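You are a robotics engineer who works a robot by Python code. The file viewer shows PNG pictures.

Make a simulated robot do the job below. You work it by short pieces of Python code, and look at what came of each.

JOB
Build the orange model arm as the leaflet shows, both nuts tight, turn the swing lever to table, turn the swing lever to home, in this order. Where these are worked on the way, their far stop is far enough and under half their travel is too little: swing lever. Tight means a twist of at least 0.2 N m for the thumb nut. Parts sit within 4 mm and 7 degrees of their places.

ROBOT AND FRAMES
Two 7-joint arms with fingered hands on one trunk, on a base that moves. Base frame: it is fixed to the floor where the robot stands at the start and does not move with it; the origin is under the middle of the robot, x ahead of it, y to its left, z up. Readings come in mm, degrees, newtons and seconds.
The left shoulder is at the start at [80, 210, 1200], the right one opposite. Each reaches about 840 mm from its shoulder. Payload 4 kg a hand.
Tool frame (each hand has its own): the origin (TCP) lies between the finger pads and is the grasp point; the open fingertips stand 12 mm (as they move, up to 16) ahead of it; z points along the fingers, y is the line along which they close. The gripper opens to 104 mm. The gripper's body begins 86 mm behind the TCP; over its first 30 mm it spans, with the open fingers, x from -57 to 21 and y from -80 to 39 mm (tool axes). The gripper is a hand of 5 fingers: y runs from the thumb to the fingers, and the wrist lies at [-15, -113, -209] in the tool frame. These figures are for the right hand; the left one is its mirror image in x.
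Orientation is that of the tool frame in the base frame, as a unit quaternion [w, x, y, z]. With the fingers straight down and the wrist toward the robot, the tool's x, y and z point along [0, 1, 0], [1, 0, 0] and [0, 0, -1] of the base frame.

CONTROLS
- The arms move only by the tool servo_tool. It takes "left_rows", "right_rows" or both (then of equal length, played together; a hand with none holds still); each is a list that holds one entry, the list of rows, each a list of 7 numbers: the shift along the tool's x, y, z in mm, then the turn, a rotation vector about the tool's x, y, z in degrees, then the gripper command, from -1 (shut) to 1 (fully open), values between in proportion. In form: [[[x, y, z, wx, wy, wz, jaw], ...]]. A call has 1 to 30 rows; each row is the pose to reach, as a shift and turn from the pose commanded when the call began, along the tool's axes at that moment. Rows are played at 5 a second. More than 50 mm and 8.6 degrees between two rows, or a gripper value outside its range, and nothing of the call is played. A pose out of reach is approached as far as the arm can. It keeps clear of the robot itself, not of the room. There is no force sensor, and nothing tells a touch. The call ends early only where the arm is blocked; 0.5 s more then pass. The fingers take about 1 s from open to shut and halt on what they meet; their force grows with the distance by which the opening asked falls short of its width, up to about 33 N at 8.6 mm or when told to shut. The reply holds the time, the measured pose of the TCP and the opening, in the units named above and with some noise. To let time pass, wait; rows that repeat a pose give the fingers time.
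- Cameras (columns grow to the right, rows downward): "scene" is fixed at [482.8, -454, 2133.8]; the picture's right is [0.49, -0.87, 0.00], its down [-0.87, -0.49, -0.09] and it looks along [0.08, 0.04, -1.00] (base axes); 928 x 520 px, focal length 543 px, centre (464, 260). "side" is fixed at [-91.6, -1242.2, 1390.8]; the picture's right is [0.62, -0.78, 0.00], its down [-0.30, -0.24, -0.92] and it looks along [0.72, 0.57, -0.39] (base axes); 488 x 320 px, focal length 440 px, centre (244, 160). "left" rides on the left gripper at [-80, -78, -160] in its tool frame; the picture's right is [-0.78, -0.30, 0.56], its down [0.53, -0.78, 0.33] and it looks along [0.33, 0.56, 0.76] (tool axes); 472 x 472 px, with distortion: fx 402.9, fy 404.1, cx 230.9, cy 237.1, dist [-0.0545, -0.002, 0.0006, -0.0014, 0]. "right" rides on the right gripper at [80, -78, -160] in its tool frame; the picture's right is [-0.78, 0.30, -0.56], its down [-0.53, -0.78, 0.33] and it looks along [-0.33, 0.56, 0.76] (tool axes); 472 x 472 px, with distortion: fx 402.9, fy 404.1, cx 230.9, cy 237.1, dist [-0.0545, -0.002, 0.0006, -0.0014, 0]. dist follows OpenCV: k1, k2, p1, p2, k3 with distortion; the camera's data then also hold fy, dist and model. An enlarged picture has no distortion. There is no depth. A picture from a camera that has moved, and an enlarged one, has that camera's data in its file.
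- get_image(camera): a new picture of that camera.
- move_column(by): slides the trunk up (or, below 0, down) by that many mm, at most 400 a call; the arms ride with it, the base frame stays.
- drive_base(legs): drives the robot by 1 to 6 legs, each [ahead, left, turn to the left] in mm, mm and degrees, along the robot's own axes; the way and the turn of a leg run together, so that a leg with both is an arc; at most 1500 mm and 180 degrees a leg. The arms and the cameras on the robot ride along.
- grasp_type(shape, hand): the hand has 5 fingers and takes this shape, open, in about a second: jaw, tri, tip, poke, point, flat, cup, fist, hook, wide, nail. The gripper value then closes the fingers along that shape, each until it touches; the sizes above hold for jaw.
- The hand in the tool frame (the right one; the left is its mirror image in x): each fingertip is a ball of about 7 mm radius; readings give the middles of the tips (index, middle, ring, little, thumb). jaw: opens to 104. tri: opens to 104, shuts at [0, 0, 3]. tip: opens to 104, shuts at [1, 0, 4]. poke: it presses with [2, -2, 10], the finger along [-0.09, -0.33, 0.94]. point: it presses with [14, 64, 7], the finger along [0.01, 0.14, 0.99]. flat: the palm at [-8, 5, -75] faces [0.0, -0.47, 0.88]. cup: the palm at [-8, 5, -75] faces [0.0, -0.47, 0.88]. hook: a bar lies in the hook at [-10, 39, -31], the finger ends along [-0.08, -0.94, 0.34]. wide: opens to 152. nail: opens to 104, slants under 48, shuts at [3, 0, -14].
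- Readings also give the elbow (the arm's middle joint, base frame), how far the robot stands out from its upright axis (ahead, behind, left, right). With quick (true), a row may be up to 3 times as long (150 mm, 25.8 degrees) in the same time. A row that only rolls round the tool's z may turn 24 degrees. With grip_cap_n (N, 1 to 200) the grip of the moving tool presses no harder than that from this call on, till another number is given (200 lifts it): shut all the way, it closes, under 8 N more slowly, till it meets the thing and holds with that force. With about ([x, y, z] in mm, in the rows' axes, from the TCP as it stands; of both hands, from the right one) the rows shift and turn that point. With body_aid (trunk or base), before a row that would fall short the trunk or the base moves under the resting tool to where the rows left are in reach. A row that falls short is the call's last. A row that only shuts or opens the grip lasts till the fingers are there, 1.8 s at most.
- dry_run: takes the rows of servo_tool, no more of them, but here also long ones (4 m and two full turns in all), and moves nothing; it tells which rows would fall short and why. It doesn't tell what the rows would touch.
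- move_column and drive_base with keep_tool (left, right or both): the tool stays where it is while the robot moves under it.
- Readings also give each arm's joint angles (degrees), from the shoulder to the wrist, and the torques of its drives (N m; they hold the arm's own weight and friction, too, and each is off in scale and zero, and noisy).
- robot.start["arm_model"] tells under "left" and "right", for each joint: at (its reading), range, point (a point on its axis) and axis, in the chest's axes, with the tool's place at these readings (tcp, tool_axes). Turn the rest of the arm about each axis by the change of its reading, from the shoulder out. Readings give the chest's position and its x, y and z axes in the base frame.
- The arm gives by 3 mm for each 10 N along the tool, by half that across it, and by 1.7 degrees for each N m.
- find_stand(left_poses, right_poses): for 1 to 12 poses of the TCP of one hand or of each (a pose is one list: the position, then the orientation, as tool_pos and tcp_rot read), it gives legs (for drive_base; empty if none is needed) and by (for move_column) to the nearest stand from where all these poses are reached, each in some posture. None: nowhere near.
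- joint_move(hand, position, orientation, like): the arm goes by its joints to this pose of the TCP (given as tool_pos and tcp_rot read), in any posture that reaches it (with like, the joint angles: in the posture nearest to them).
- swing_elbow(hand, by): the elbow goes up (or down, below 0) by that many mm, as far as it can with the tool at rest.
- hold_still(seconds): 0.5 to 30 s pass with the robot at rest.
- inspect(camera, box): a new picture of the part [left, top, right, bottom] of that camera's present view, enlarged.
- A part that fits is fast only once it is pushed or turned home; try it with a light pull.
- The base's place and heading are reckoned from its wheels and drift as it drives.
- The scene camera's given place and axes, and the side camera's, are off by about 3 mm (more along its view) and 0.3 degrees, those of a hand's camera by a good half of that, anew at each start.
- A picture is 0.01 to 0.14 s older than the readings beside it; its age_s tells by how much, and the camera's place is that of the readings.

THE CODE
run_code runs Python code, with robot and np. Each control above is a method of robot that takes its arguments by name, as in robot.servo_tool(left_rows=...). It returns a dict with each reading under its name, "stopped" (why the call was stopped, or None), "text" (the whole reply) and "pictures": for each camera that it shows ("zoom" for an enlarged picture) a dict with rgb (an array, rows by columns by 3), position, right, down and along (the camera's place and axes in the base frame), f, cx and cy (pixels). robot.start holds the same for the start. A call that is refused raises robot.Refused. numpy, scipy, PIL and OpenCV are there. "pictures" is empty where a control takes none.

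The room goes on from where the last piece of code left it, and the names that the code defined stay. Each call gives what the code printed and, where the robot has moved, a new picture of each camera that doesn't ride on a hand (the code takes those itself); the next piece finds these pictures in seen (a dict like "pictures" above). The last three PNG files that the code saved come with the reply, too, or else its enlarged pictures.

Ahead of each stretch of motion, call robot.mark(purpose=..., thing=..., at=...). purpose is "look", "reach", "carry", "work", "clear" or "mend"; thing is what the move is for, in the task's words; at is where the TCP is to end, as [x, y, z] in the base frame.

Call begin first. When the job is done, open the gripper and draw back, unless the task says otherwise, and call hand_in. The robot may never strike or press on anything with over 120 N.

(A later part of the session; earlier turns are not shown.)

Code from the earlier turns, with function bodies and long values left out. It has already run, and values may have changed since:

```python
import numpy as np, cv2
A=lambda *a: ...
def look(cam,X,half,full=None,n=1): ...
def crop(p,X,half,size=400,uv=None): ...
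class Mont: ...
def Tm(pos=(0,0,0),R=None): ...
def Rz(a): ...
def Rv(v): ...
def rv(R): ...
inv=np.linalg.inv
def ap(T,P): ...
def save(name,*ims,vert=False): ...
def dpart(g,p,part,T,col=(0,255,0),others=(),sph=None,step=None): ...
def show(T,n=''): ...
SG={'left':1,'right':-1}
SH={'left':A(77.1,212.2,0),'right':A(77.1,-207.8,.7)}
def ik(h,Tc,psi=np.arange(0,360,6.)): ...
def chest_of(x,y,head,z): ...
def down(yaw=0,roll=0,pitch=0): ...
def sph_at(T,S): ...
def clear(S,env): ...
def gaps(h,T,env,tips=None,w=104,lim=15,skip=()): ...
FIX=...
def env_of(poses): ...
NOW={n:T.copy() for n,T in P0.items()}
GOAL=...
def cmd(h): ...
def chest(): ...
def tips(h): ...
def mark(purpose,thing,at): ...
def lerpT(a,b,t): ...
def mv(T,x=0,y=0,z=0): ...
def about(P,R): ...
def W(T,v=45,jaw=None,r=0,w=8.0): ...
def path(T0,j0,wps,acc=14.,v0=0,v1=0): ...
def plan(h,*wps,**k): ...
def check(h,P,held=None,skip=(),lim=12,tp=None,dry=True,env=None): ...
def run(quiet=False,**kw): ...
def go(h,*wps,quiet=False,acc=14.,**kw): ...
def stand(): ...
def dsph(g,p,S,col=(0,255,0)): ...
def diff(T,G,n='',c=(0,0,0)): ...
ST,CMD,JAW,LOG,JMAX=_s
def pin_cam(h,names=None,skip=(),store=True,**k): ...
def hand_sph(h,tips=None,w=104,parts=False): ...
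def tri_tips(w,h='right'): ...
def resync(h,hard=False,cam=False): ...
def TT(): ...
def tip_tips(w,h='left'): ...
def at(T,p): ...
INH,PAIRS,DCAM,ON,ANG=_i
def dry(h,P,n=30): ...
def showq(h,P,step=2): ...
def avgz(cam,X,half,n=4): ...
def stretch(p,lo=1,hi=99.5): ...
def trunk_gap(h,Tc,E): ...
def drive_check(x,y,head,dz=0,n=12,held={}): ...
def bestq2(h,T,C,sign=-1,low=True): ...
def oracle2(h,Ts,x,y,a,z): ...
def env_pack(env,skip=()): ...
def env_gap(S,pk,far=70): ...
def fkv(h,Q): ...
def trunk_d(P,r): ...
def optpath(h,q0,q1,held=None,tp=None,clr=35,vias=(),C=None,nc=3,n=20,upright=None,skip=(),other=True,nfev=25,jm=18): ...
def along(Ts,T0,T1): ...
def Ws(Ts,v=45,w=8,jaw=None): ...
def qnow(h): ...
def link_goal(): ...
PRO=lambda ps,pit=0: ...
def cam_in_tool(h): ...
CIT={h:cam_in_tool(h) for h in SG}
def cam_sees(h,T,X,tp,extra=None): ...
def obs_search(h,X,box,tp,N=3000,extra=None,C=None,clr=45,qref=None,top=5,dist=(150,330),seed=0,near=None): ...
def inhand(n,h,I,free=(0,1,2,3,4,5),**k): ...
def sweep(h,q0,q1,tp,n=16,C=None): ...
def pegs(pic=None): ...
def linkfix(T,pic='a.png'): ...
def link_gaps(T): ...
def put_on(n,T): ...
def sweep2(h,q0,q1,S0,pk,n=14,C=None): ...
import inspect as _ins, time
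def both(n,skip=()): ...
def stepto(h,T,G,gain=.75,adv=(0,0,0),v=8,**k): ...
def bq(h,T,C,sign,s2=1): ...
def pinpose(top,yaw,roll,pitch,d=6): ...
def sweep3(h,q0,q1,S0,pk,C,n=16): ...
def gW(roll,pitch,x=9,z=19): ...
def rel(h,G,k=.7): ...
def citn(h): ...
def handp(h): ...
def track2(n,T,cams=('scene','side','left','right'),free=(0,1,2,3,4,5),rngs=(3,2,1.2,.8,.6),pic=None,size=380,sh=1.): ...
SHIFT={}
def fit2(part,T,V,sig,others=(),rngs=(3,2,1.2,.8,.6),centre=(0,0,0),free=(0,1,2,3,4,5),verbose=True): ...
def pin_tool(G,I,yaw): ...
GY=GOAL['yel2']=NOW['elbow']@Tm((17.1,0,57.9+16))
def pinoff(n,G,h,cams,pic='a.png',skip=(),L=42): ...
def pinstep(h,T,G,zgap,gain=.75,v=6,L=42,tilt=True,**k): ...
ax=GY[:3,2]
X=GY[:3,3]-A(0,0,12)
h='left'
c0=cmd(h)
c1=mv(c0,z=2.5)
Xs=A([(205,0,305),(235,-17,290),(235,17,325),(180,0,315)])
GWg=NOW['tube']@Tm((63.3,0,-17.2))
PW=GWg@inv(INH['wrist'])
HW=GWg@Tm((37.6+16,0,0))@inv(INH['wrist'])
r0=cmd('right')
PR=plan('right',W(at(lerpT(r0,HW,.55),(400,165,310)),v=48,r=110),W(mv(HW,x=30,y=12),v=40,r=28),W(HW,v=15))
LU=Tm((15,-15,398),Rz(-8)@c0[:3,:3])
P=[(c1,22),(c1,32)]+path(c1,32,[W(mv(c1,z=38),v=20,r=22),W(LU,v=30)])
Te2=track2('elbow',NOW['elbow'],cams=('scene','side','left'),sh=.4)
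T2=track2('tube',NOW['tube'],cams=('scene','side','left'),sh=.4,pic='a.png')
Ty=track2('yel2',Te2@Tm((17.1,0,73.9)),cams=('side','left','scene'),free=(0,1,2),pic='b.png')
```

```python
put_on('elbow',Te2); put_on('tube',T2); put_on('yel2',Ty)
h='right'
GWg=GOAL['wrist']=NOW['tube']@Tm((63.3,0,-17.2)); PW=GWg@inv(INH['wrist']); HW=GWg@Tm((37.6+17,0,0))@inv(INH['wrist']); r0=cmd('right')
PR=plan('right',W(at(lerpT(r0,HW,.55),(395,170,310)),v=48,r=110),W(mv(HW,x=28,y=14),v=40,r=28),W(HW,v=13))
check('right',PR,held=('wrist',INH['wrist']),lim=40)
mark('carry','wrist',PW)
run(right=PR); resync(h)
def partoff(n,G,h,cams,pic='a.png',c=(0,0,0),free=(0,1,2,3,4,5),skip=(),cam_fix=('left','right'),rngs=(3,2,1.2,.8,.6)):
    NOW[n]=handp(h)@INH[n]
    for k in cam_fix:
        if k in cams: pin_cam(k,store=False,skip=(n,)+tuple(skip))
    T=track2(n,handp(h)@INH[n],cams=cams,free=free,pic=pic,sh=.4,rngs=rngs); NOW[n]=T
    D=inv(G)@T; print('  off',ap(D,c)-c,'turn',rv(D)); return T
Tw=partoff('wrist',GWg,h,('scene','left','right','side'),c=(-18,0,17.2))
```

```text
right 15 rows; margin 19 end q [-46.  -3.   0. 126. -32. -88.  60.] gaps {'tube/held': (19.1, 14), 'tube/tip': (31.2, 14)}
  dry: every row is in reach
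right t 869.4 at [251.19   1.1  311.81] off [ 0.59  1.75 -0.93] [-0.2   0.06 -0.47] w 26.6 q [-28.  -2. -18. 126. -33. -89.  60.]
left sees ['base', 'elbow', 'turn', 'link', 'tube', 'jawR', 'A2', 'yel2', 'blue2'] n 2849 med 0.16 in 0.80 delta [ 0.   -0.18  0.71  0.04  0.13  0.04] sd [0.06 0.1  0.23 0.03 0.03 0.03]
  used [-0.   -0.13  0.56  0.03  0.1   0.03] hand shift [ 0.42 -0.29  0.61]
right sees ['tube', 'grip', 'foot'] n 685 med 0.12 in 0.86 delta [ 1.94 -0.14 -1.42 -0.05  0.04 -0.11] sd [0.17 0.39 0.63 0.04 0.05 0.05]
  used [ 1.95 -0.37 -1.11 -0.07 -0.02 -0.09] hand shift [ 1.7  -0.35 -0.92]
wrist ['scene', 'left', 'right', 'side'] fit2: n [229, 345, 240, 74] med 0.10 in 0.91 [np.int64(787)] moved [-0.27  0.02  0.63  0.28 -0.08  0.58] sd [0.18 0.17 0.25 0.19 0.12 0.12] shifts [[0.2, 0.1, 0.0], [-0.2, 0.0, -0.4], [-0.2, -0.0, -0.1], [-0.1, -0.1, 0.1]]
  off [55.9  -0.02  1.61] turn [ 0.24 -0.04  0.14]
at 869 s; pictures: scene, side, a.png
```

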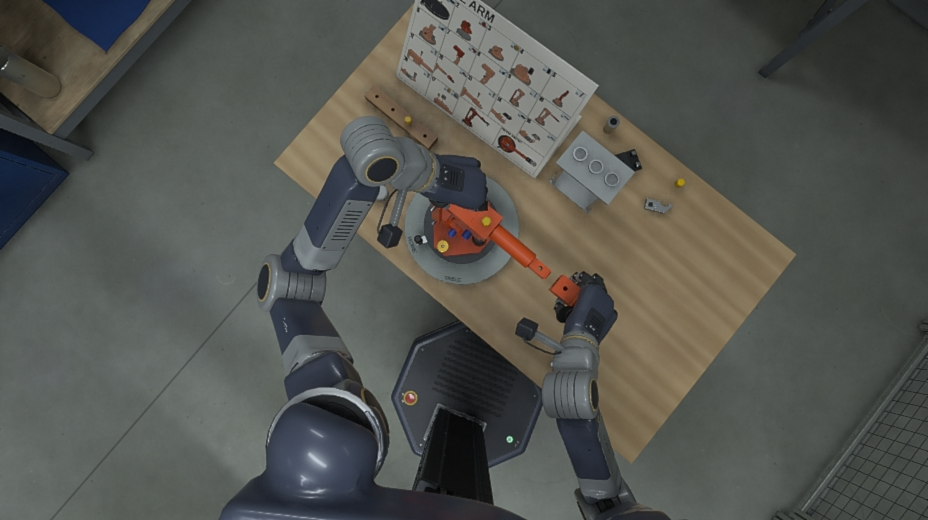

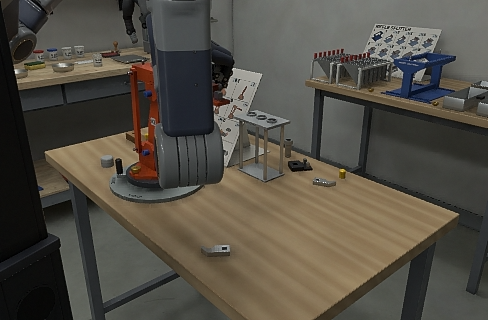

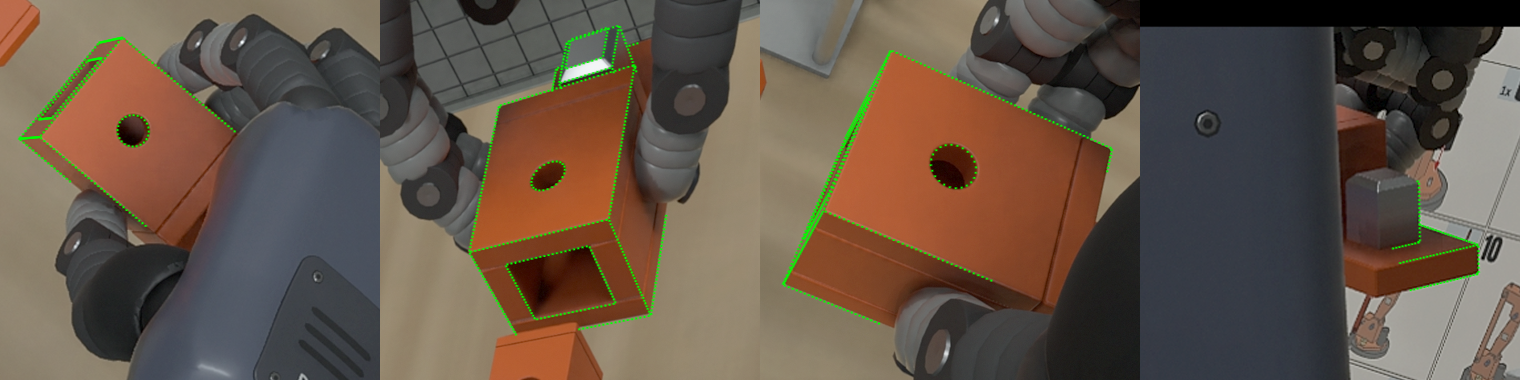

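```python
INH['wrist']=inv(handp(h))@mv(Tw,*SHIFT['right'])
def partstep(h,T,G,axis,gap,gain=.8,c=(0,0,0),v=7,rot=.7,**k):
    """move the held part T to 'gap' along G's axis, taking out the side errors at point c"""
    D=inv(G)@T; e=ap(D,c)-c; d=-e*gain; d[axis]=gap-e[axis]; a=rv(T[:3,:3]@G[:3,:3].T)
    return go(h,W(Tm(G[:3,:3]@d)@about(ap(T,c),Rv(-a*rot))@cmd(h),v=v),**k)
partstep(h,Tw,GWg,0,37.6+2,.85,(-18,0,17.2)); resync(h)
Tw=partoff('wrist',GWg,h,('scene','left','right'),c=(-18,0,17.2))
```

```text
right t 870.6 at [234.06  -0.83 314.12] off [-0.62 -2.04  3.21] [ 0.05  0.01 -0.17] w 27.3 q [-29.   1. -20. 124. -34. -91.  62.]
left sees ['base', 'elbow', 'turn', 'link', 'tube', 'jawR', 'A2', 'yel2', 'blue2'] n 2860 med 0.16 in 0.80 delta [ 0.01 -0.18  0.76  0.05  0.13  0.04] sd [0.06 0.1  0.24 0.03 0.03 0.03]
  used [ 0.   -0.13  0.6   0.04  0.1   0.03] hand shift [ 0.41 -0.3   0.64]
right sees ['tube', 'foot', 'grip'] n 672 med 0.12 in 0.85 delta [-0.63  0.4  -0.12  0.09  0.04 -0.04] sd [0.16 0.42 0.82 0.04 0.05 0.05]
  used [-0.58  0.24  0.1   0.07  0.04 -0.03] hand shift [-0.49 -0.08 -0.16]
wrist ['scene', 'left', 'right'] fit2: n [227, 308, 238] med 0.10 in 0.87 [np.int64(649)] moved [ 0.2  -0.19 -0.48 -0.26  0.15 -1.8 ] sd [0.2  0.21 0.42 0.19 0.14 0.12] shifts [[0.0, -0.0, 0.0], [0.1, -0.0, -0.1], [-0.2, 0.1, 0.0]]
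  off [38.33  0.74  1.79] turn [ 0.01  0.14 -1.65]
at 871 s; pictures: scene, side, a.png
```

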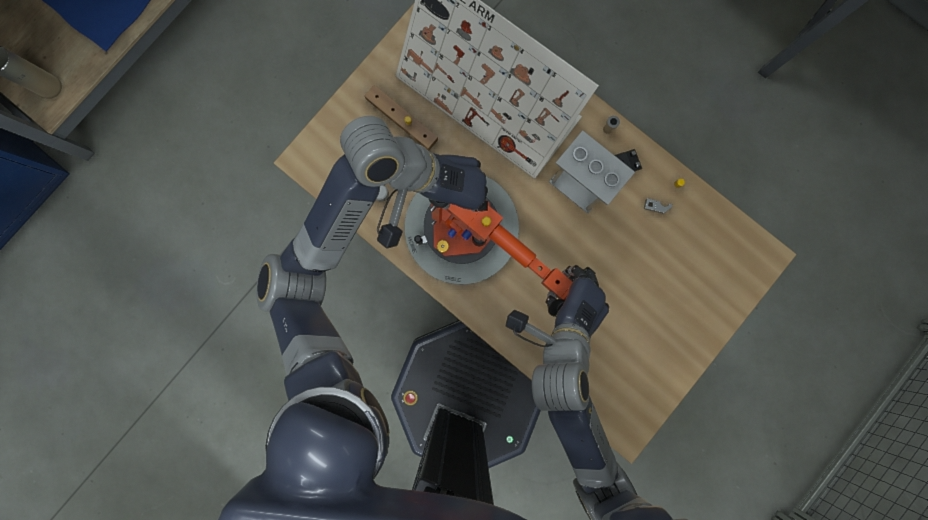

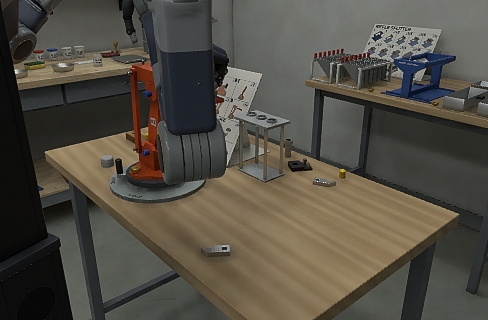

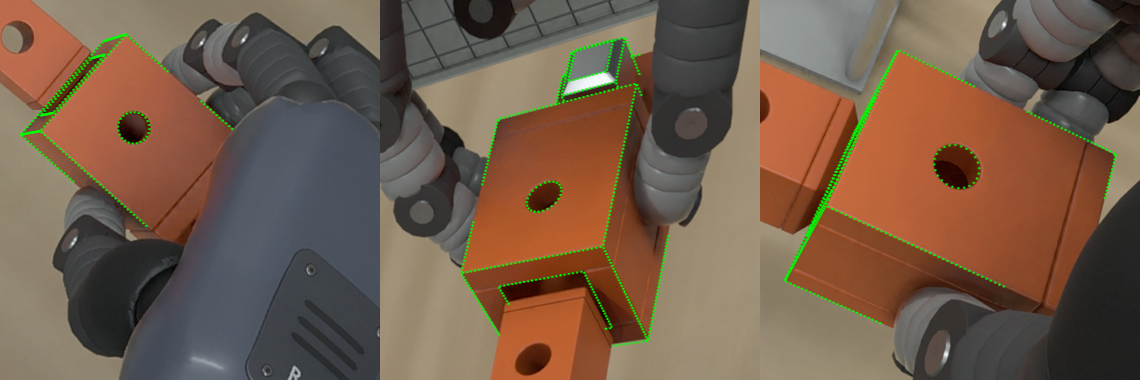

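```python
INH['wrist']=inv(handp(h))@mv(Tw,*SHIFT['right'])
partstep(h,Tw,GWg,0,37.6+.2,.9,(-18,0,17.2),v=3,rot=.75); resync(h)
Tw=partoff('wrist',GWg,h,('scene','left','right'),c=(-18,0,17.2))
T2=track2('tube',NOW['tube'],cams=('scene','left','right'),sh=.4); diff(T2,NOW['tube'],c=(80,0,0))
```

```text
right t 871.5 at [231.87  -0.53 312.63] off [-1.84 -0.78  1.63] [ 0.09 -0.01  0.3 ] w 27.1 q [-29.   1. -19. 124. -32. -90.  61.]
left sees ['base', 'elbow', 'turn', 'link', 'tube', 'jawR', 'A2', 'yel2', 'blue2'] n 2841 med 0.16 in 0.79 delta [ 0.05 -0.18  0.79  0.05  0.13  0.03] sd [0.06 0.1  0.25 0.03 0.03 0.03]
  used [ 0.05 -0.12  0.61  0.04  0.1   0.03] hand shift [ 0.46 -0.29  0.65]
right sees ['tube', 'foot', 'grip', 'turn'] n 695 med 0.11 in 0.88 delta [ 1.57 -0.14 -1.3   0.09  0.03  0.11] sd [0.16 0.29 0.5  0.04 0.04 0.06]
  used [ 1.69 -0.39 -0.97  0.04 -0.02  0.05] hand shift [ 1.68 -0.41 -0.97]
wrist ['scene', 'left', 'right'] fit2: n [199, 311, 216] med 0.09 in 0.89 [np.int64(609)] moved [ 0.56 -0.25  0.11  0.65  0.19  1.58] sd [0.2  0.22 0.47 0.21 0.13 0.12] shifts [[0.1, -0.0, 0.0], [0.0, -0.1, -0.1], [-0.5, 0.2, 0.1]]
  off [38.2  -1.08  0.22] turn [0.61 0.17 1.6 ]
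tube ['scene', 'left', 'right'] fit2: n [397, 304, 326] med 0.11 in 0.87 [np.int64(862)] moved [-0.07 -0.17  0.8   0.05  0.1  -0.01] sd [0.19 0.21 0.52 0.32 0.21 0.08] shifts [[0.1, 0.1, 0.0], [-0.4, -0.2, -0.1], [-0.0, -0.1, -0.1]]
 off [-0.08 -0.18  0.65] turn [ 0.05  0.1  -0.01]
at 871 s; pictures: scene, side, a.png
```

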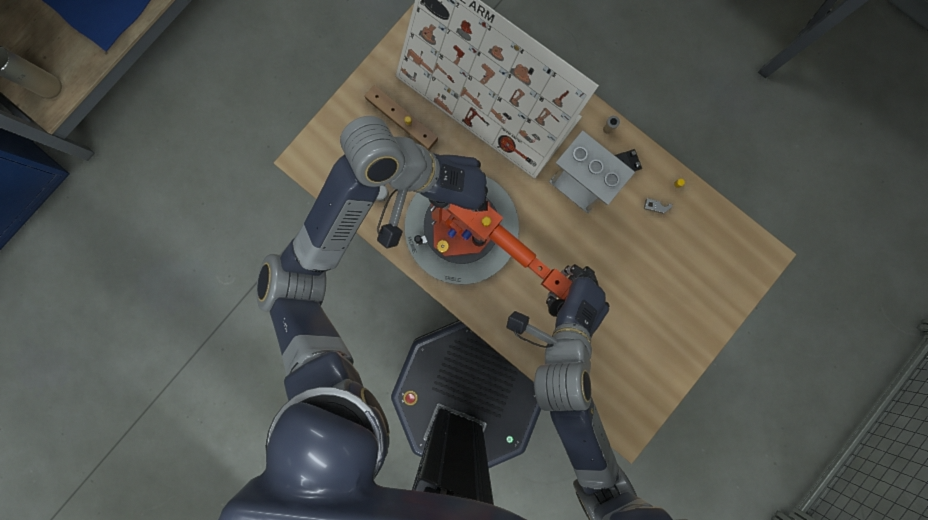

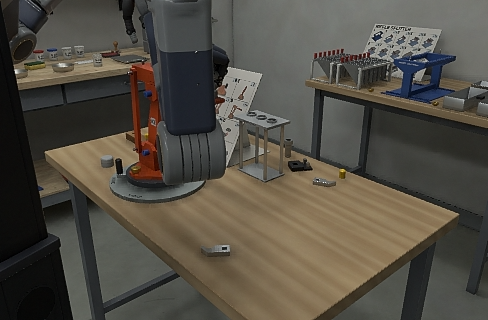

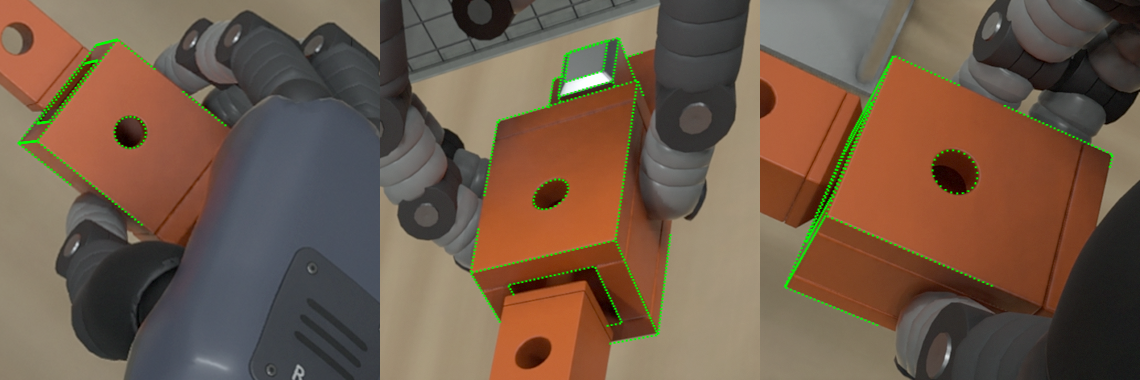

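```python
mark('work','wrist',PW)
ax=GWg[:3,0]; c1=Tm((0,.6,.3))@about(ap(Tw,(-18,0,17.2)),Rz(-.8))@cmd(h)
go(h,W(mv(c1,*(-ax*2)),v=3),W(mv(c1,*(-ax*16)),v=5))
Tw=partoff('wrist',GWg,h,('scene','left','right'),c=(-18,0,17.2),cam_fix=('right',),skip=('tube',))
T2=track2('tube',NOW['tube'],cams=('scene','left'),sh=.4); diff(T2,NOW['tube'],c=(80,0,0)); print((inv(T2@Tm((63.3,0,-17.2)))@Tw).round(3))
```

```text
right t 872.7 at [217.09   0.21 311.34] off [-0.08 -0.03 -1.22] [-0.15 -0.04 -0.04] w 27.1 q [-30.   4. -20. 121. -33. -91.  64.]
right sees ['foot', 'turn', 'grip'] n 450 med 0.11 in 0.78 delta [ 1.33  0.28 -1.83  0.62  0.58 -0.27] sd [0.29 0.58 1.77 0.38 0.7  0.1 ]
  used [ 1.36 -0.15 -0.34 -0.02 -0.08 -0.11] hand shift [ 0.74 -0.33 -0.1 ]
wrist ['scene', 'left', 'right'] fit2: n [148, 297, 186] med 0.09 in 0.92 [np.int64(569)] moved [ 1.18 -0.29 -0.48  0.84  0.6   1.81] sd [0.24 0.22 0.46 0.21 0.17 0.14] shifts [[0.2, -0.1, 0.0], [-0.2, -0.1, -0.2], [-1.0, 0.5, 0.2]]
  off [22.89  0.23 -0.77] turn [0.63 0.42 0.73]
tube ['scene', 'left'] fit2: n [281, 230] med 0.08 in 0.91 [np.int64(455)] moved [-0.37 -0.16  0.41  0.06  0.49  0.22] sd [0.22 0.23 0.67 0.44 0.31 0.12] shifts [[0.1, 0.0, 0.0], [-0.5, -0.2, -0.1]]
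 off [-0.39  0.15 -0.28] turn [0.06 0.49 0.22]
[[ 1.   -0.01 -0.   23.3 ]
 [ 0.01  1.   -0.01  0.46]
 [ 0.    0.01  1.   -0.56]
 [ 0.    0.    0.    1.  ]]
at 873 s; pictures: scene, side, a.png
```

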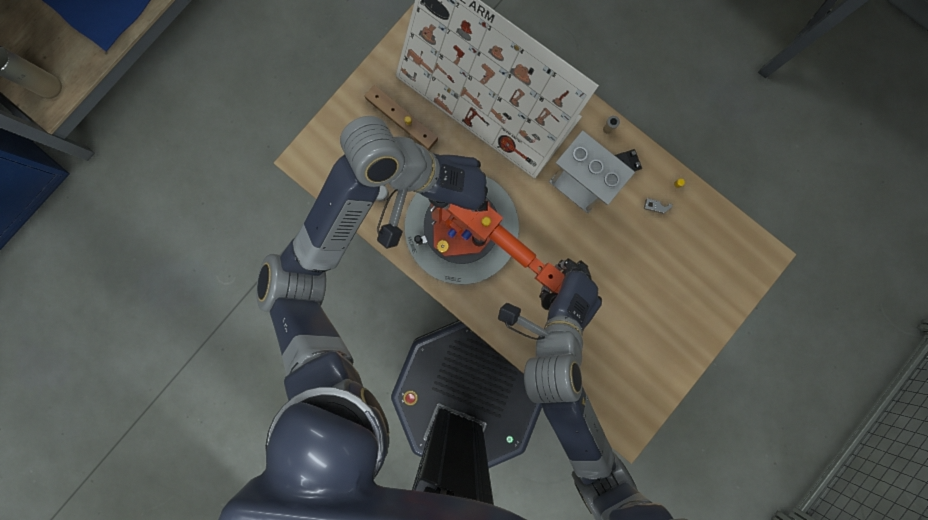

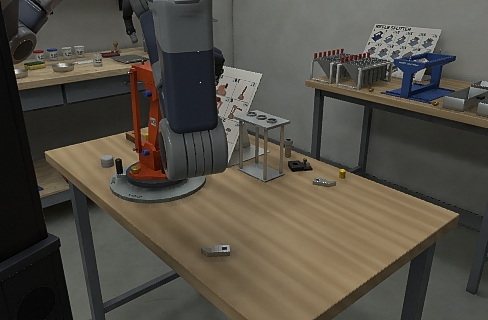

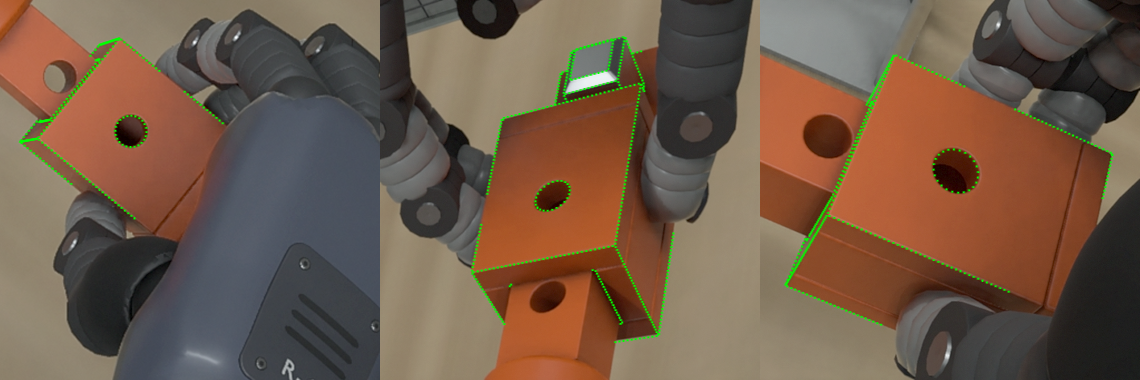

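```python
c1=mv(cmd(h),y=-.3,z=.6)
go(h,W(mv(c1,*(-ax*20)),v=6),W(mv(c1,*(-ax*27.5)),v=3))
T2=track2('tube',mv(NOW['tube'],x=-2),cams=('scene','left'),sh=.4); diff(T2,NOW['tube'],c=(80,0,0)); NOW['tube']=T2
Tw=partoff('wrist',T2@Tm((63.3,0,-17.2)),h,('scene','left','right'),c=(0,0,17.2),cam_fix=('right',),skip=('tube',))
X=ap(Tw,(-8,0,34)); Mont([crop(avgz(c,X,30,3),X,26,450) for c in ('scene','left','right')],3,'b.png',lambda g,p:None,.6)
```

```text
right t 874.7 at [192.14  -1.22 313.56] off [ 2.46 -1.46 -0.09] [-0.07 -0.12 -0.13] w 27.1 q [-32.   9. -22. 116. -33. -94.  66.]
tube ['scene', 'left'] fit2: n [208, 180] med 0.14 in 0.83 [np.int64(306)] moved [ 0.04 -0.6   0.08 -2.35  1.01  0.5 ] sd [0.25 0.25 0.81 1.7  0.57 0.23] shifts [[0.1, -0.1, 0.0], [-0.7, 0.3, -0.0]]
 off [-1.99  0.   -1.31] turn [-2.35  1.01  0.5 ]
right sees ['turn', 'foot', 'base', 'grip', 'motor', 'elbow'] n 717 med 0.15 in 0.81 delta [-0.49 -0.41  0.8  -0.05  0.   -0.03] sd [0.28 0.36 1.16 0.16 0.17 0.1 ]
  used [-0.52 -0.28  0.38 -0.    0.03 -0.01] hand shift [-0.39 -0.29  0.3 ]
wrist ['scene', 'left', 'right'] fit2: n [118, 285, 157] med 0.08 in 0.97 [np.int64(531)] moved [ 1.32 -0.3  -0.44  0.86 -0.06  1.66] sd [0.25 0.23 0.46 0.19 0.16 0.14] shifts [[0.3, -0.2, -0.0], [-0.5, 0.2, -0.3], [-0.8, 0.6, 0.3]]
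  off [-0.72 -0.31  1.19] turn [ 3.04 -1.25  0.03]
at 875 s; pictures: scene, side, a.png, b.png
```

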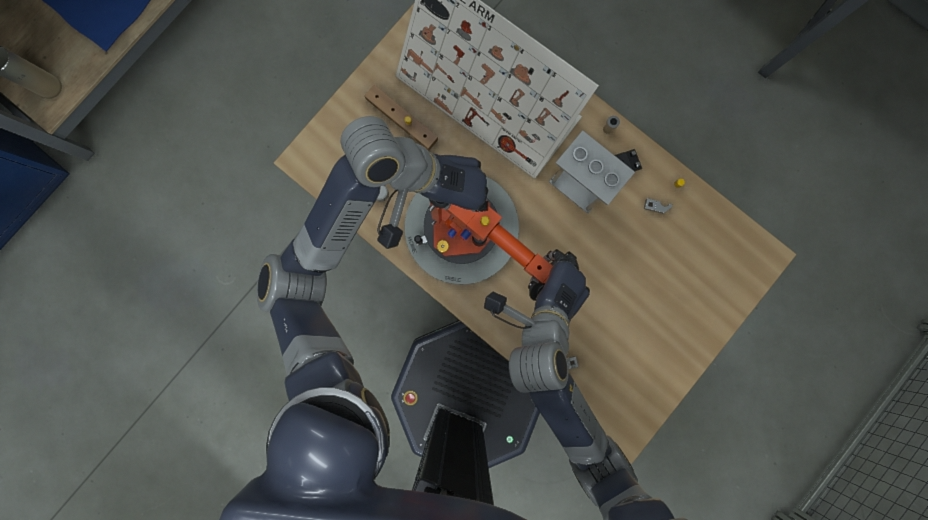

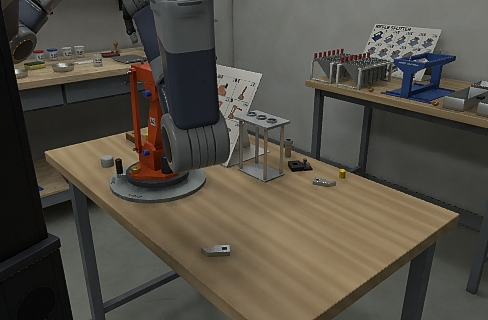

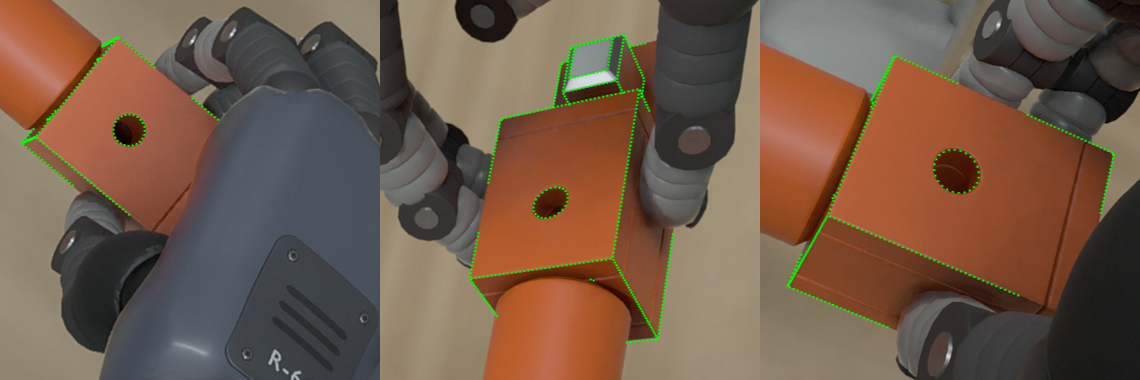

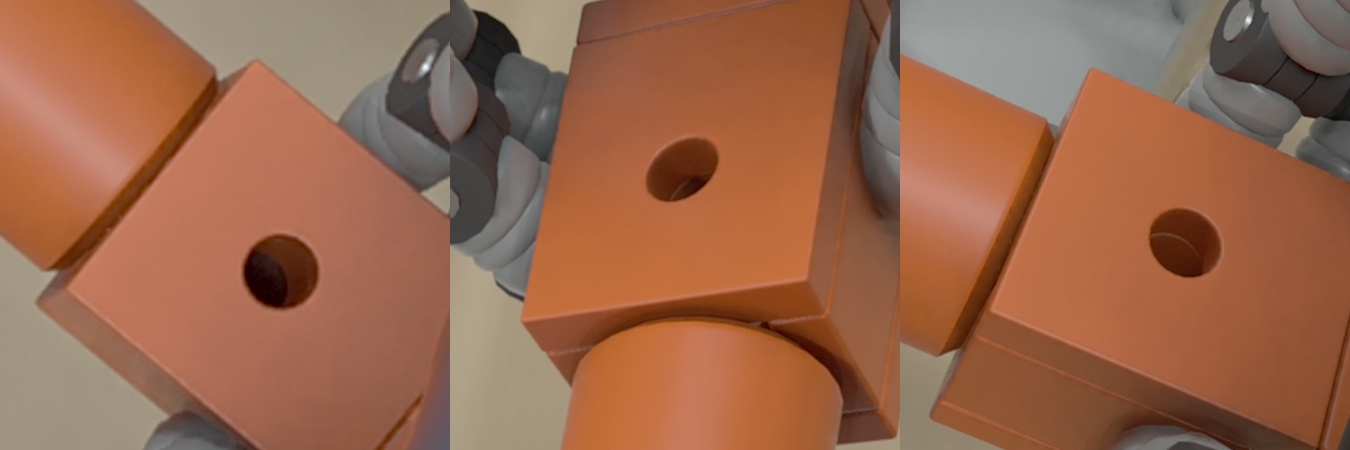

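```python
put_on('tube',ON['tube'].copy() if False else TT()@ON['tube']); put_on('wrist',NOW['tube']@Tm((63.3,0,-17.2)))
GOAL['grip']=NOW['wrist']@Tm((47.9,0,8)); GOAL['jawR']=GOAL['grip']@Tm((35,-14,7.6)); GOAL['jawL']=GOAL['grip']@Tm((35,14,7.6))
GOAL['vial']=GOAL['grip']@Tm((35+31.9,0,7.6+12-(58.8-12))); GOAL['yel1']=NOW['wrist']@Tm((0,0,34.4+16))
GOAL['ycap']=NOW['elbow']@Tm((-73.9,0,57.9)); GOAL['gcap']=NOW['elbow']@Tm((-28.3,0,57.9))
for k in ('grip','jawR','jawL','vial','yel1','ycap','gcap'): print(k,GOAL[k][:3,3].round(1))
FULL=dict(NOW); FULL.update({k:GOAL[k] for k in('grip','jawR','jawL','yel1')})
al=np.linspace(0,1,7)[:,None]
def posture(h,T,C,pk,sign=-1,full=False):
    """best posture: margin to limits, trunk and room"""
    Tc=inv(C)@T; r=ik(h,Tc,np.arange(0,360,6.))
    if r is None: return (-99,None,None) if full else -99
    Q,m,E=r; k=(E[:,2]<0)&(Q[:,5]*sign>12)&((Q[:,1]>3)|(np.abs(Q[:,2])<50))&(m>0)
    if not k.any(): return (-99,None,None) if full else -99
    Q,m,E=Q[k],m[k],E[k]; tg=trunk_gap(h,Tc,E); Sw=ap(C,SH[h]); Ww=ap(T,(15*SG[h],-113.5,-209.25)); Ew=ap(C,E)
    P=np.concatenate([Sw*(1-al)+Ew[:,None]*al,Ew[:,None]*(1-al)+Ww*al],1); rr=np.r_[np.linspace(62,55,7),np.linspace(52,40,7)]
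    g=env_gap(np.c_[P.reshape(-1,3),np.tile(rr,len(Q))],pk,far=100).reshape(len(Q),-1).min(1)
    s=np.minimum(np.minimum(m,tg/2+12),np.minimum(g*.8,Q[:,3]-5)); i=s.argmax()
    return (s[i],Q[i].round(),round(g[i])) if full else s[i]
pkN=env_pack(env_of(NOW)); pkF=env_pack(env_of(FULL))
def gP(roll=0,x=5,z=8.3,pitch=0): return Tm((x,0,z),down(0,roll,pitch))@Tm((0,1,-3.5))
for roll in (-15,-8,0,8): print(roll,gaps('right',NOW['grip']@gP(roll),env_of(NOW),tri_tips(66,'right'),lim=45))
vp=lambda X,yaw,roll,pitch:Tm(X,down(yaw,roll,pitch))@Tm((0,0,-3.5))
for yaw in (30,50,70,90):
    for pitch in (0,15): print(yaw,pitch,gaps('right',vp(A(117.5,407.4,52),yaw,0,pitch),env_of(FULL),tri_tips(45,'right'),lim=45,skip=('vial','table')))
```

```text
grip [232.8  -1.4 295.6]
jawR [267.8 -15.8 302.5]
jawL [268.1  12.2 302.7]
vial [299.2  -1.9 267.2]
yel1 [185.7  -1.1 338.9]
ycap [-31.4   0.5 326.3]
gcap [ 14.2   0.4 325.8]
-15 {'table': (-1.4, 'tip'), 'stab': (-21.0, 'wrist'), 'grip': (6.7, 'tip'), 'jawR': (44.9, 'tip'), 'vial': (12.0, 'f1')}
-8 {'table': (-0.4, 'tip'), 'stab': (-25.5, 'cam'), 'grip': (6.7, 'tip'), 'jawR': (43.8, 'th'), 'vial': (12.3, 'f1')}
0 {'table': (0.8, 'tip'), 'stab': (-13.5, 'cam'), 'grip': (6.7, 'tip'), 'jawR': (41.4, 'th'), 'vial': (13.7, 'f1')}
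8 {'table': (-0.2, 'tip'), 'stab': (-0.7, 'cam'), 'grip': (6.7, 'tip'), 'jawR': (36.2, 'th'), 'vial': (15.5, 'f1')}
30 0 {'leaf': (5.3, 'cam'), 'stab': (7.4, 'wrist')}
30 15 {'leaf': (26.1, 'cam'), 'stab': (-22.3, 'wrist')}
50 0 {'leaf': (38.5, 'palm'), 'stab': (22.3, 'wrist')}
50 15 {'leaf': (36.7, 'palm'), 'stab': (-5.4, 'wrist')}
70 0 {'leaf': (37.0, 'palm'), 'stab': (28.5, 'cam')}
70 15 {'leaf': (35.3, 'f0'), 'stab': (0.6, 'cam')}
90 0 {'leaf': (30.6, 'f0'), 'stab': (28.5, 'cam')}
90 15 {'leaf': (31.0, 'f0'), 'stab': (4.2, 'cam')}
at 875 s; pictures: none, as the robot has not moved
```

```python
print(tip_tips(52,'right'),tri_tips(52,'right'))
for x in (5,9):
  for pitch in (0,2):
    for roll in (10,15,20,25,30):
        T=NOW['grip']@gP(roll,x,9,pitch); S,tag=hand_sph('right',tip_tips(64,'right'),parts=True); o=clear(sph_at(T,S),env_of(NOW)); k=~np.isin(tag,['tip','th','f0'])
        print(x,pitch,roll,'stab',round(o['stab'].min()),tag[o['stab'].argmin()],'plate',round(o['grip'][k].min()),tag[k][o['grip'][k].argmin()],'table',round(o['table'][k].min()),'vial',round(o['vial'].min()),'wrist',ap(T,(-15,-113.5,-209)).round(),'cam',ap(T,(84,-85,-169)).round())
```

```text
[[  0.   33.    3.5]
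 [ -9.   -4.  -44. ]
 [-25.   -8.  -52. ]
 [-36.   -9.  -56. ]
 [  0.  -34.    3. ]] [[  8.5  33.    4. ]
 [ -8.4  32.5   3.8]
 [-25.   -8.  -53. ]
 [-36.   -8.6 -59. ]
 [  0.3 -34.    3.1]]
5 0 10 stab 3 cam plate 7 f1 table 29 vial 20 wrist [321. 348. 216.] cam [243. 273. 193.]
5 0 15 stab 11 cam plate 5 f2 table 27 vial 21 wrist [330. 363. 210.] cam [251. 287. 197.]
5 0 20 stab 20 cam plate 2 f2 table 24 vial 21 wrist [339. 378. 204.] cam [260. 302. 200.]
5 0 25 stab 28 cam plate -1 f2 table 21 vial 22 wrist [348. 392. 195.] cam [268. 316. 201.]
5 0 30 stab 32 tip plate -4 f2 table 18 vial 23 wrist [356. 406. 186.] cam [277. 330. 200.]
5 2 10 stab 7 cam plate 7 f1 table 29 vial 22 wrist [327. 344. 212.] cam [247. 270. 190.]
5 2 15 stab 16 cam plate 6 f1 table 28 vial 22 wrist [336. 359. 206.] cam [256. 284. 194.]
5 2 20 stab 24 cam plate 3 f2 table 25 vial 23 wrist [345. 373. 200.] cam [264. 298. 197.]
5 2 25 stab 31 th plate 0 f2 table 22 vial 23 wrist [353. 387. 192.] cam [273. 312. 198.]
5 2 30 stab 31 tip plate -4 f2 table 18 vial 23 wrist [361. 401. 182.] cam [281. 326. 198.]
9 0 10 stab 5 cam plate 7 f1 table 29 vial 21 wrist [323. 352. 216.] cam [245. 277. 193.]
9 0 15 stab 13 cam plate 5 f2 table 27 vial 21 wrist [332. 367. 210.] cam [253. 291. 197.]
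9 0 20 stab 22 cam plate 2 f2 table 24 vial 23 wrist [341. 382. 204.] cam [262. 305. 200.]
9 0 25 stab 30 cam plate -1 f2 table 21 vial 23 wrist [350. 396. 195.] cam [270. 319. 201.]
9 0 30 stab 35 tip plate 0 f2 table 18 vial 24 wrist [358. 409. 186.] cam [279. 334. 200.]
9 2 10 stab 9 cam plate 7 f1 table 29 vial 22 wrist [329. 347. 212.] cam [249. 273. 190.]
9 2 15 stab 18 cam plate 6 f1 table 28 vial 23 wrist [338. 362. 206.] cam [258. 287. 194.]
9 2 20 stab 26 cam plate 3 f2 table 25 vial 23 wrist [347. 377. 200.] cam [266. 301. 197.]
9 2 25 stab 34 th plate 0 f2 table 22 vial 24 wrist [355. 391. 192.] cam [275. 315. 198.]
9 2 30 stab 34 tip plate 0 f2 table 18 vial 24 wrist [363. 404. 182.] cam [283. 329. 198.]
at 875 s; pictures: none, as the robot has not moved
```

```python
def gP(roll=0,x=5,z=8.3,pitch=0,yaw=0): return Tm((x,0,z),down(yaw,roll,pitch))@Tm((0,.6,-3.5))
for yaw in (6,10,14):
    for roll in (3,6,9):
        T=NOW['grip']@gP(roll,4,9,1,yaw); S,tag=hand_sph('right',tri_tips(68,'right'),parts=True); o=clear(sph_at(T,S),env_of(NOW)); k=~np.isin(tag,['tip','th','f0','f1'])
        print(yaw,roll,'stab',round(o['stab'].min()),tag[o['stab'].argmin()],'plate',round(o['grip'][k].min()),round(o['grip'].min()),'table',round(o['table'].min(),1),'vial',round(o['vial'].min()),'wrist',ap(T,(-15,-113.5,-209)).round(),'cam',ap(T,(84,-85,-169)).round())
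hp=handp('right'); S,tag=hand_sph('right',tips('right'),parts=True); S=sph_at(hp,S); Xc=ap(hp,(84,-85,-169)); Xk=ap(hp,(-25,15,-30))
Mont([crop(look('left',Xk,70),Xk,55,480),crop(look('scene',Xc,60),Xc,50,480),crop(look('scene',A(200,290,150),110),A(200,290,150),100,480)],3,'a.png',lambda g,p,i:(dsph(g,p,S[np.isin(tag,['f2','f3'] if i==0 else ['cam'])]) if i<2 else dpart(g,p,*FIX['stab'])),.7)
```

```text
6 3 stab 5 cam plate 12 8 table 1.2 vial 13 wrist [314. 335. 218.] cam [245. 256. 184.]
6 6 stab 9 cam plate 11 8 table 1.2 vial 13 wrist [319. 345. 217.] cam [249. 265. 188.]
6 9 stab 13 cam plate 9 8 table 1.1 vial 13 wrist [323. 355. 215.] cam [253. 273. 191.]
10 3 stab 12 cam plate 12 7 table 1.2 vial 12 wrist [315. 343. 218.] cam [252. 260. 184.]
10 6 stab 15 cam plate 11 7 table 1.2 vial 12 wrist [319. 354. 217.] cam [255. 268. 188.]
10 9 stab 19 cam plate 9 7 table 1.1 vial 12 wrist [323. 364. 215.] cam [259. 277. 191.]
14 3 stab 19 cam plate 12 6 table 1.2 vial 12 wrist [316. 352. 218.] cam [259. 264. 184.]
14 6 stab 22 cam plate 11 6 table 1.2 vial 12 wrist [320. 362. 217.] cam [262. 273. 188.]
14 9 stab 24 cam plate 9 6 table 1.1 vial 11 wrist [323. 373. 215.] cam [264. 282. 191.]
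at 875 s; pictures: a.png
```

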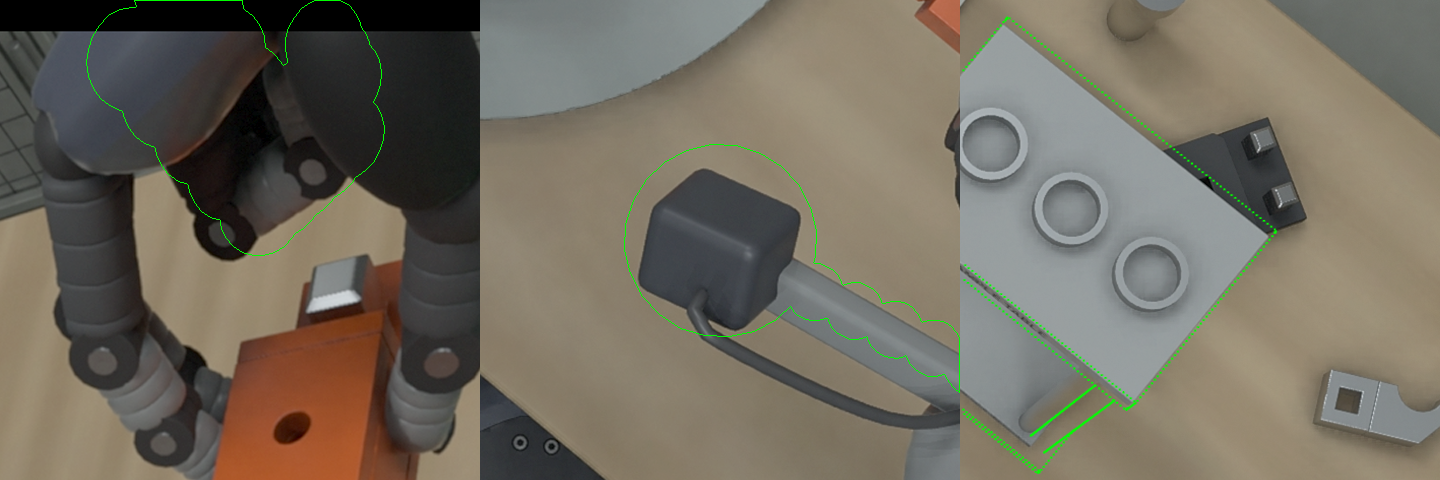

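```python
GPL=gP(6,4,9,1,10)
def legd(x,y): return np.hypot(x-600,y+125)
pick={'plate':('right',[NOW['grip']@GPL],pkN),'vial':('right',[vp(A(117.5,407.4,52),y,0,3) for y in(60,75)],pkF),'yel1':('left',[Tm((-254.6,110.5,46),down(y)) for y in(10,30)],pkN)}
out=[]
t0=time.time()
for a in (10,20,30,40):
  for x in (220,270,320,370):
    for y in (-290,-320,-350):
        if legd(x,y)<335: continue
        for z in (1200,1270):
            C=chest_of(x,y,a,z); sc={k:max(posture(h_,T,C,pk_) for T in Ts) for k,(h_,Ts,pk_) in pick.items()}
            out.append((min(sc.values()),x,y,a,z,{k:round(v) for k,v in sc.items()}))
out.sort(key=lambda o:-o[0])
for o in out[:16]: print(o[1:])
print(time.time()-t0)
```

```text
(270, -290, 20, 1200, {'plate': 44, 'vial': 34, 'yel1': 43})
(320, -320, 40, 1200, {'plate': 48, 'vial': 34, 'yel1': 48})
(320, -320, 40, 1270, {'plate': 43, 'vial': 34, 'yel1': 41})
(270, -290, 30, 1200, {'plate': 48, 'vial': 34, 'yel1': 56})
(270, -290, 30, 1270, {'plate': 48, 'vial': 34, 'yel1': 59})
(320, -350, 40, 1200, {'plate': 41, 'vial': 32, 'yel1': 39})
(270, -320, 30, 1200, {'plate': 46, 'vial': 31, 'yel1': 57})
(270, -320, 30, 1270, {'plate': 36, 'vial': 30, 'yel1': 62})
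(320, -320, 30, 1200, {'plate': 41, 'vial': 29, 'yel1': 56})
(270, -290, 40, 1270, {'plate': 47, 'vial': 28, 'yel1': 60})
(220, -320, 40, 1270, {'plate': 40, 'vial': 28, 'yel1': 60})
(220, -290, 30, 1270, {'plate': 48, 'vial': 28, 'yel1': 58})
(220, -290, 40, 1270, {'plate': 35, 'vial': 28, 'yel1': 64})
(270, -320, 40, 1270, {'plate': 47, 'vial': 27, 'yel1': 52})
(270, -290, 20, 1270, {'plate': 35, 'vial': 27, 'yel1': 48})
(220, -290, 10, 1200, {'plate': 34, 'vial': 24, 'yel1': 32})
1.7387542724609375
at 875 s; pictures: none, as the robot has not moved
```

```python
def gJ(x,y,roll,z=8.3,pitch=0,yaw=0): return Tm((x,y,z),down(yaw,roll,pitch))@Tm((0,.6,-3.5))
up=lambda T,d=30:mv(T,z=d)
def allsc(C):
    sc={}
    sc['plate']=min(posture('right',up(GOAL['grip']@GPL),C,pkN),posture('right',up(GOAL['grip']@gP(6,4,9,1,0)),C,pkN))
    sc['jawR']=max(posture('right',up(GOAL['jawR']@gJ(32,-4.8,r)),C,pkF) for r in(0,10))
    sc['jawL']=max(posture('left',up(GOAL['jawL']@gJ(16,0,r)),C,pkF) for r in(0,-10))
    sc['vial']=max(posture('right',vp(ap(GOAL['vial'],(0,0,52+55)),y,0,3),C,pkF) for y in(20,45,70))
    sc['pin']=max(posture('left',Tm(ap(GOAL['yel1'],(0,0,36)),down(y)),C,pkN) for y in(-80,-60))
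    return sc
out=[]
for a in (0,10,20,30):
  for x in (240,300,360,420):
    for y in (-380,-440,-500,-560):
        if legd(x,y)<335: continue
        sc=allsc(chest_of(x,y,a,1460)); out.append((min(sc.values()),x,y,a,{k:round(v) for k,v in sc.items()}))
out.sort(key=lambda o:-o[0])
for o in out[:22]: print(o[1:])
print({k:round(v) for k,v in allsc(chest()).items()})
```

```text
(240, -560, 0, {'plate': 45, 'jawR': 47, 'jawL': 45, 'vial': 52, 'pin': 48})
(420, -560, 0, {'plate': 44, 'jawR': 44, 'jawL': 50, 'vial': 51, 'pin': 45})
(300, -560, 0, {'plate': 43, 'jawR': 45, 'jawL': 47, 'vial': 52, 'pin': 48})
(360, -560, 0, {'plate': 43, 'jawR': 45, 'jawL': 49, 'vial': 52, 'pin': 48})
(300, -560, 10, {'plate': 41, 'jawR': 44, 'jawL': 48, 'vial': 50, 'pin': 47})
(360, -560, 10, {'plate': 41, 'jawR': 41, 'jawL': 49, 'vial': 52, 'pin': 47})
(420, -560, 10, {'plate': 41, 'jawR': 41, 'jawL': 52, 'vial': 51, 'pin': 45})
(240, -560, 10, {'plate': 42, 'jawR': 40, 'jawL': 47, 'vial': 50, 'pin': 49})
(300, -500, 0, {'plate': 39, 'jawR': 41, 'jawL': 44, 'vial': 50, 'pin': 50})
(420, -500, 0, {'plate': 39, 'jawR': 39, 'jawL': 41, 'vial': 52, 'pin': 44})
(360, -500, 0, {'plate': 38, 'jawR': 41, 'jawL': 42, 'vial': 52, 'pin': 48})
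(360, -560, 20, {'plate': 38, 'jawR': 41, 'jawL': 51, 'vial': 51, 'pin': 45})
(420, -560, 20, {'plate': 38, 'jawR': 39, 'jawL': 52, 'vial': 52, 'pin': 44})
(300, -560, 20, {'plate': 40, 'jawR': 37, 'jawL': 50, 'vial': 49, 'pin': 47})
(360, -500, 10, {'plate': 37, 'jawR': 37, 'jawL': 47, 'vial': 51, 'pin': 48})
(240, -500, 0, {'plate': 41, 'jawR': 37, 'jawL': 41, 'vial': 50, 'pin': 50})
(420, -500, 10, {'plate': 37, 'jawR': 36, 'jawL': 49, 'vial': 52, 'pin': 45})
(240, -560, 20, {'plate': 41, 'jawR': 34, 'jawL': 49, 'vial': 41, 'pin': 47})
(300, -500, 10, {'plate': 37, 'jawR': 34, 'jawL': 45, 'vial': 49, 'pin': 49})
(420, -500, 20, {'plate': 33, 'jawR': 35, 'jawL': 50, 'vial': 49, 'pin': 45})
(360, -560, 30, {'plate': 41, 'jawR': 38, 'jawL': 52, 'vial': 43, 'pin': 33})
(360, -440, 0, {'plate': 34, 'jawR': 36, 'jawL': 33, 'vial': 49, 'pin': 45})
{'plate': 18, 'jawR': 11, 'jawL': 33, 'vial': 17, 'pin': 46}
at 875 s; pictures: none, as the robot has not moved
```

```python
S3=(272,-315,28); Z3=1240
C3=chest_of(*S3,Z3); print({k:[posture(h_,T,C3,pk_,full=True) for T in Ts] for k,(h_,Ts,pk_) in pick.items()})
def Dof(x,y,a): S0_=stand(); return Tm((x,y,S0_[2,3]),Rz(90+a))@inv(S0_)
D3=Dof(*S3); PKP=NOW['grip']@GPL; dz3=Z3-ST['chest position'][2]
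TRp=inv(D3)@mv(PKP,x=12,y=0,z=75-dz3); print(TRp[:3,3],dz3)
h='right'; c0=cmd(h); c1=mv(c0,x=2.5)
P=[(lerpT(c0,c1,.5),42),(c1,52),(c1,52)]+path(c1,52,[W(mv(c1,x=6,z=50),v=22,r=25,jaw=54),W(at(lerpT(c1,TRp,.45),(275,140,362)),v=48,r=100,jaw=62),W(TRp,v=45,jaw=68)])
check(h,P,tp=lambda j:tri_tips(j,h),lim=40); showq(h,P,3)
```

```text
{'plate': [(np.float64(40.23958539047752), array([  40.,   75., -103.,   45.,  123.,  -45.,  -51.]), 59)], 'vial': [(np.float64(33.28543566740838), array([  27.,   81., -106.,   38.,  118.,  -37.,  -33.]), 42), (np.float64(18.15287817512938), array([  21.,   81., -110.,   23.,  142.,  -49.,  -64.]), 30)], 'yel1': [(np.float64(58.89703533088809), array([ 48.,  59., -74.,  69.,  58., -55.,  -2.]), 100), (np.float64(58.55063449327717), array([ 48.,  65., -86.,  74.,  45., -55.,  35.]), 100)]}
[390.08 309.39 306.57] -218.70000000000005
right 16 rows; margin 15 end q [ 20.  53.  -4.  53.  37. -88. -51.] gaps {'wrist/tip': (2.4, 0), 'tube/tip': (9.8, 0)}
  dry: every row is in reach
   [191.   0. 314.] [-35   9 -18 116 -33 -93  65] 22
   [193.   0. 320.] [-36  10 -17 117 -33 -94  64] 21
   [222.  44. 363.] [-26  15 -11 122 -19 -96  43] 19
   [290. 159. 352.] [  4  25  -7 107  17 -90   1] 25
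   [359. 264. 322.] [ 17  42  -4  74  34 -89 -35] 26
   [390. 309. 307.] [ 20  53  -4  53  37 -88 -51] 27
at 875 s; pictures: scene, side
```

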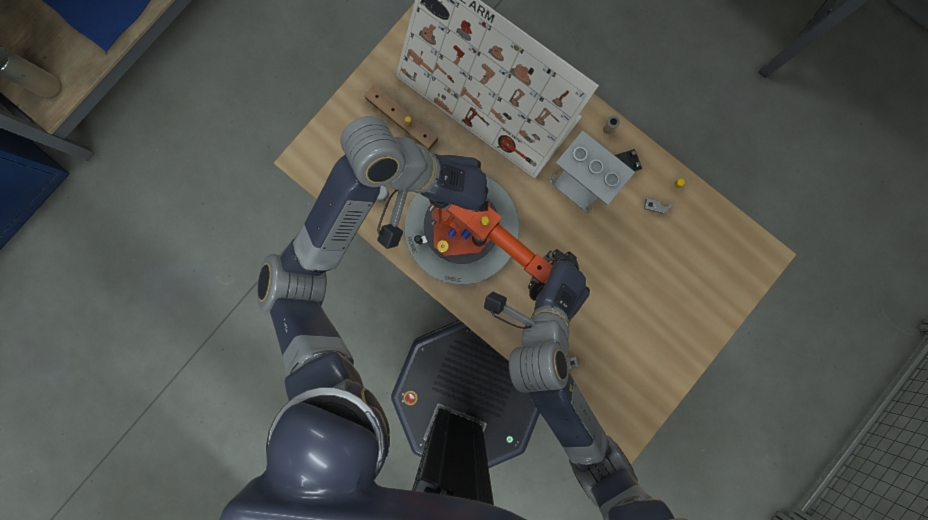

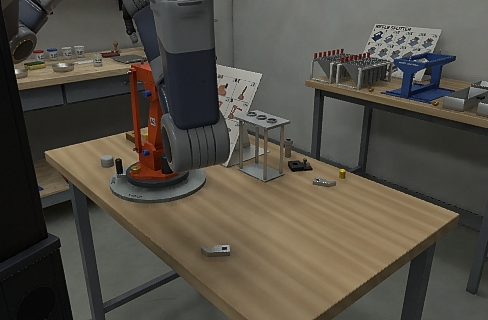

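```python
mark('clear','wrist',mv(c1,x=6,z=50))
run(True,right=P[:6])
mark('reach','gripper plate',PKP)
run(right=P[6:]); resync(h)
pin_cam('left',store=False,skip=('wrist','tube'))
Te2=track2('elbow',NOW['elbow'],cams=('scene','side','left'),sh=.4); diff(Te2,NOW['elbow']); put_on('elbow',Te2)
T2=track2('tube',NOW['tube'],cams=('scene','side','left'),sh=.4,free=(0,1,2,4,5)); show(T2); put_on('tube',T2)
Tw=track2('wrist',NOW['wrist'],cams=('scene','side','left'),sh=.4,pic='a.png'); show(Tw); diff(Tw,T2@Tm((63.3,0,-17.2)),c=(0,0,17.2)); put_on('wrist',Tw)
drive_check(*S3)
```

```text
right t 879.4 at [389.35 307.45 303.28] off [-0.73 -1.94 -3.28] [-0.14  0.04 -0.02] w 66.6 q [ 18.  51.   1.  55.  34. -89. -52.]
left sees ['base', 'elbow', 'turn', 'link', 'jawR', 'A2', 'yel2', 'blue1', 'blue2'] n 2574 med 0.19 in 0.72 delta [-0.11 -0.13  1.15 -0.02  0.11  0.04] sd [0.07 0.12 0.31 0.03 0.04 0.03]
  used [-0.11 -0.04  0.83 -0.01  0.08  0.03] hand shift [ 0.24 -0.    0.88]
elbow ['scene', 'side', 'left'] fit2: n [235, 622, 474] med 0.13 in 0.85 [np.int64(1087)] moved [ 0.07 -0.52  0.27  0.15  0.4   0.1 ] sd [0.2  0.17 0.21 0.09 0.07 0.06] shifts [[0.2, 0.1, 0.0], [-0.1, -0.1, -0.1], [-0.5, 0.1, 0.5]]
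 off [-0.13 -0.41  0.1 ] turn [0.15 0.4  0.1 ]
tube ['scene', 'side', 'left'] fit2: n [243, 140, 171] med 0.11 in 0.81 [np.int64(435)] moved [ 0.34 -0.38 -0.06  0.22  0.09] sd [0.21 0.17 0.22 0.21 0.15] shifts [[0.2, -0.0, 0.0], [-0.0, -0.0, -0.0], [-0.8, 0.2, 0.0]]
 pos [122.11  -0.64 306.79] ypr [-0.51  1.25  0.3 ]
wrist ['scene', 'side', 'left'] fit2: n [428, 452, 370] med 0.12 in 0.91 [np.int64(1078)] moved [-0.36 -0.46 -1.05  0.08  0.27  0.04] sd [0.19 0.16 0.2  0.14 0.1  0.1 ] shifts [[0.2, 0.1, 0.0], [-0.1, -0.1, -0.0], [-0.2, 0.2, -0.0]]
 pos [184.31  -1.28 287.57] ypr [-0.55  1.3   0.38]
 off [-0.69 -0.2  -0.63] turn [ 0.08  0.05 -0.05]
left ends at [-101.  -25.  398.]
right ends at [210. 359. 303.]
{('left', 'yel2'): (44, 0), ('left', 'elbow'): (47, 8)}
at 879 s; pictures: scene, side, a.png
```

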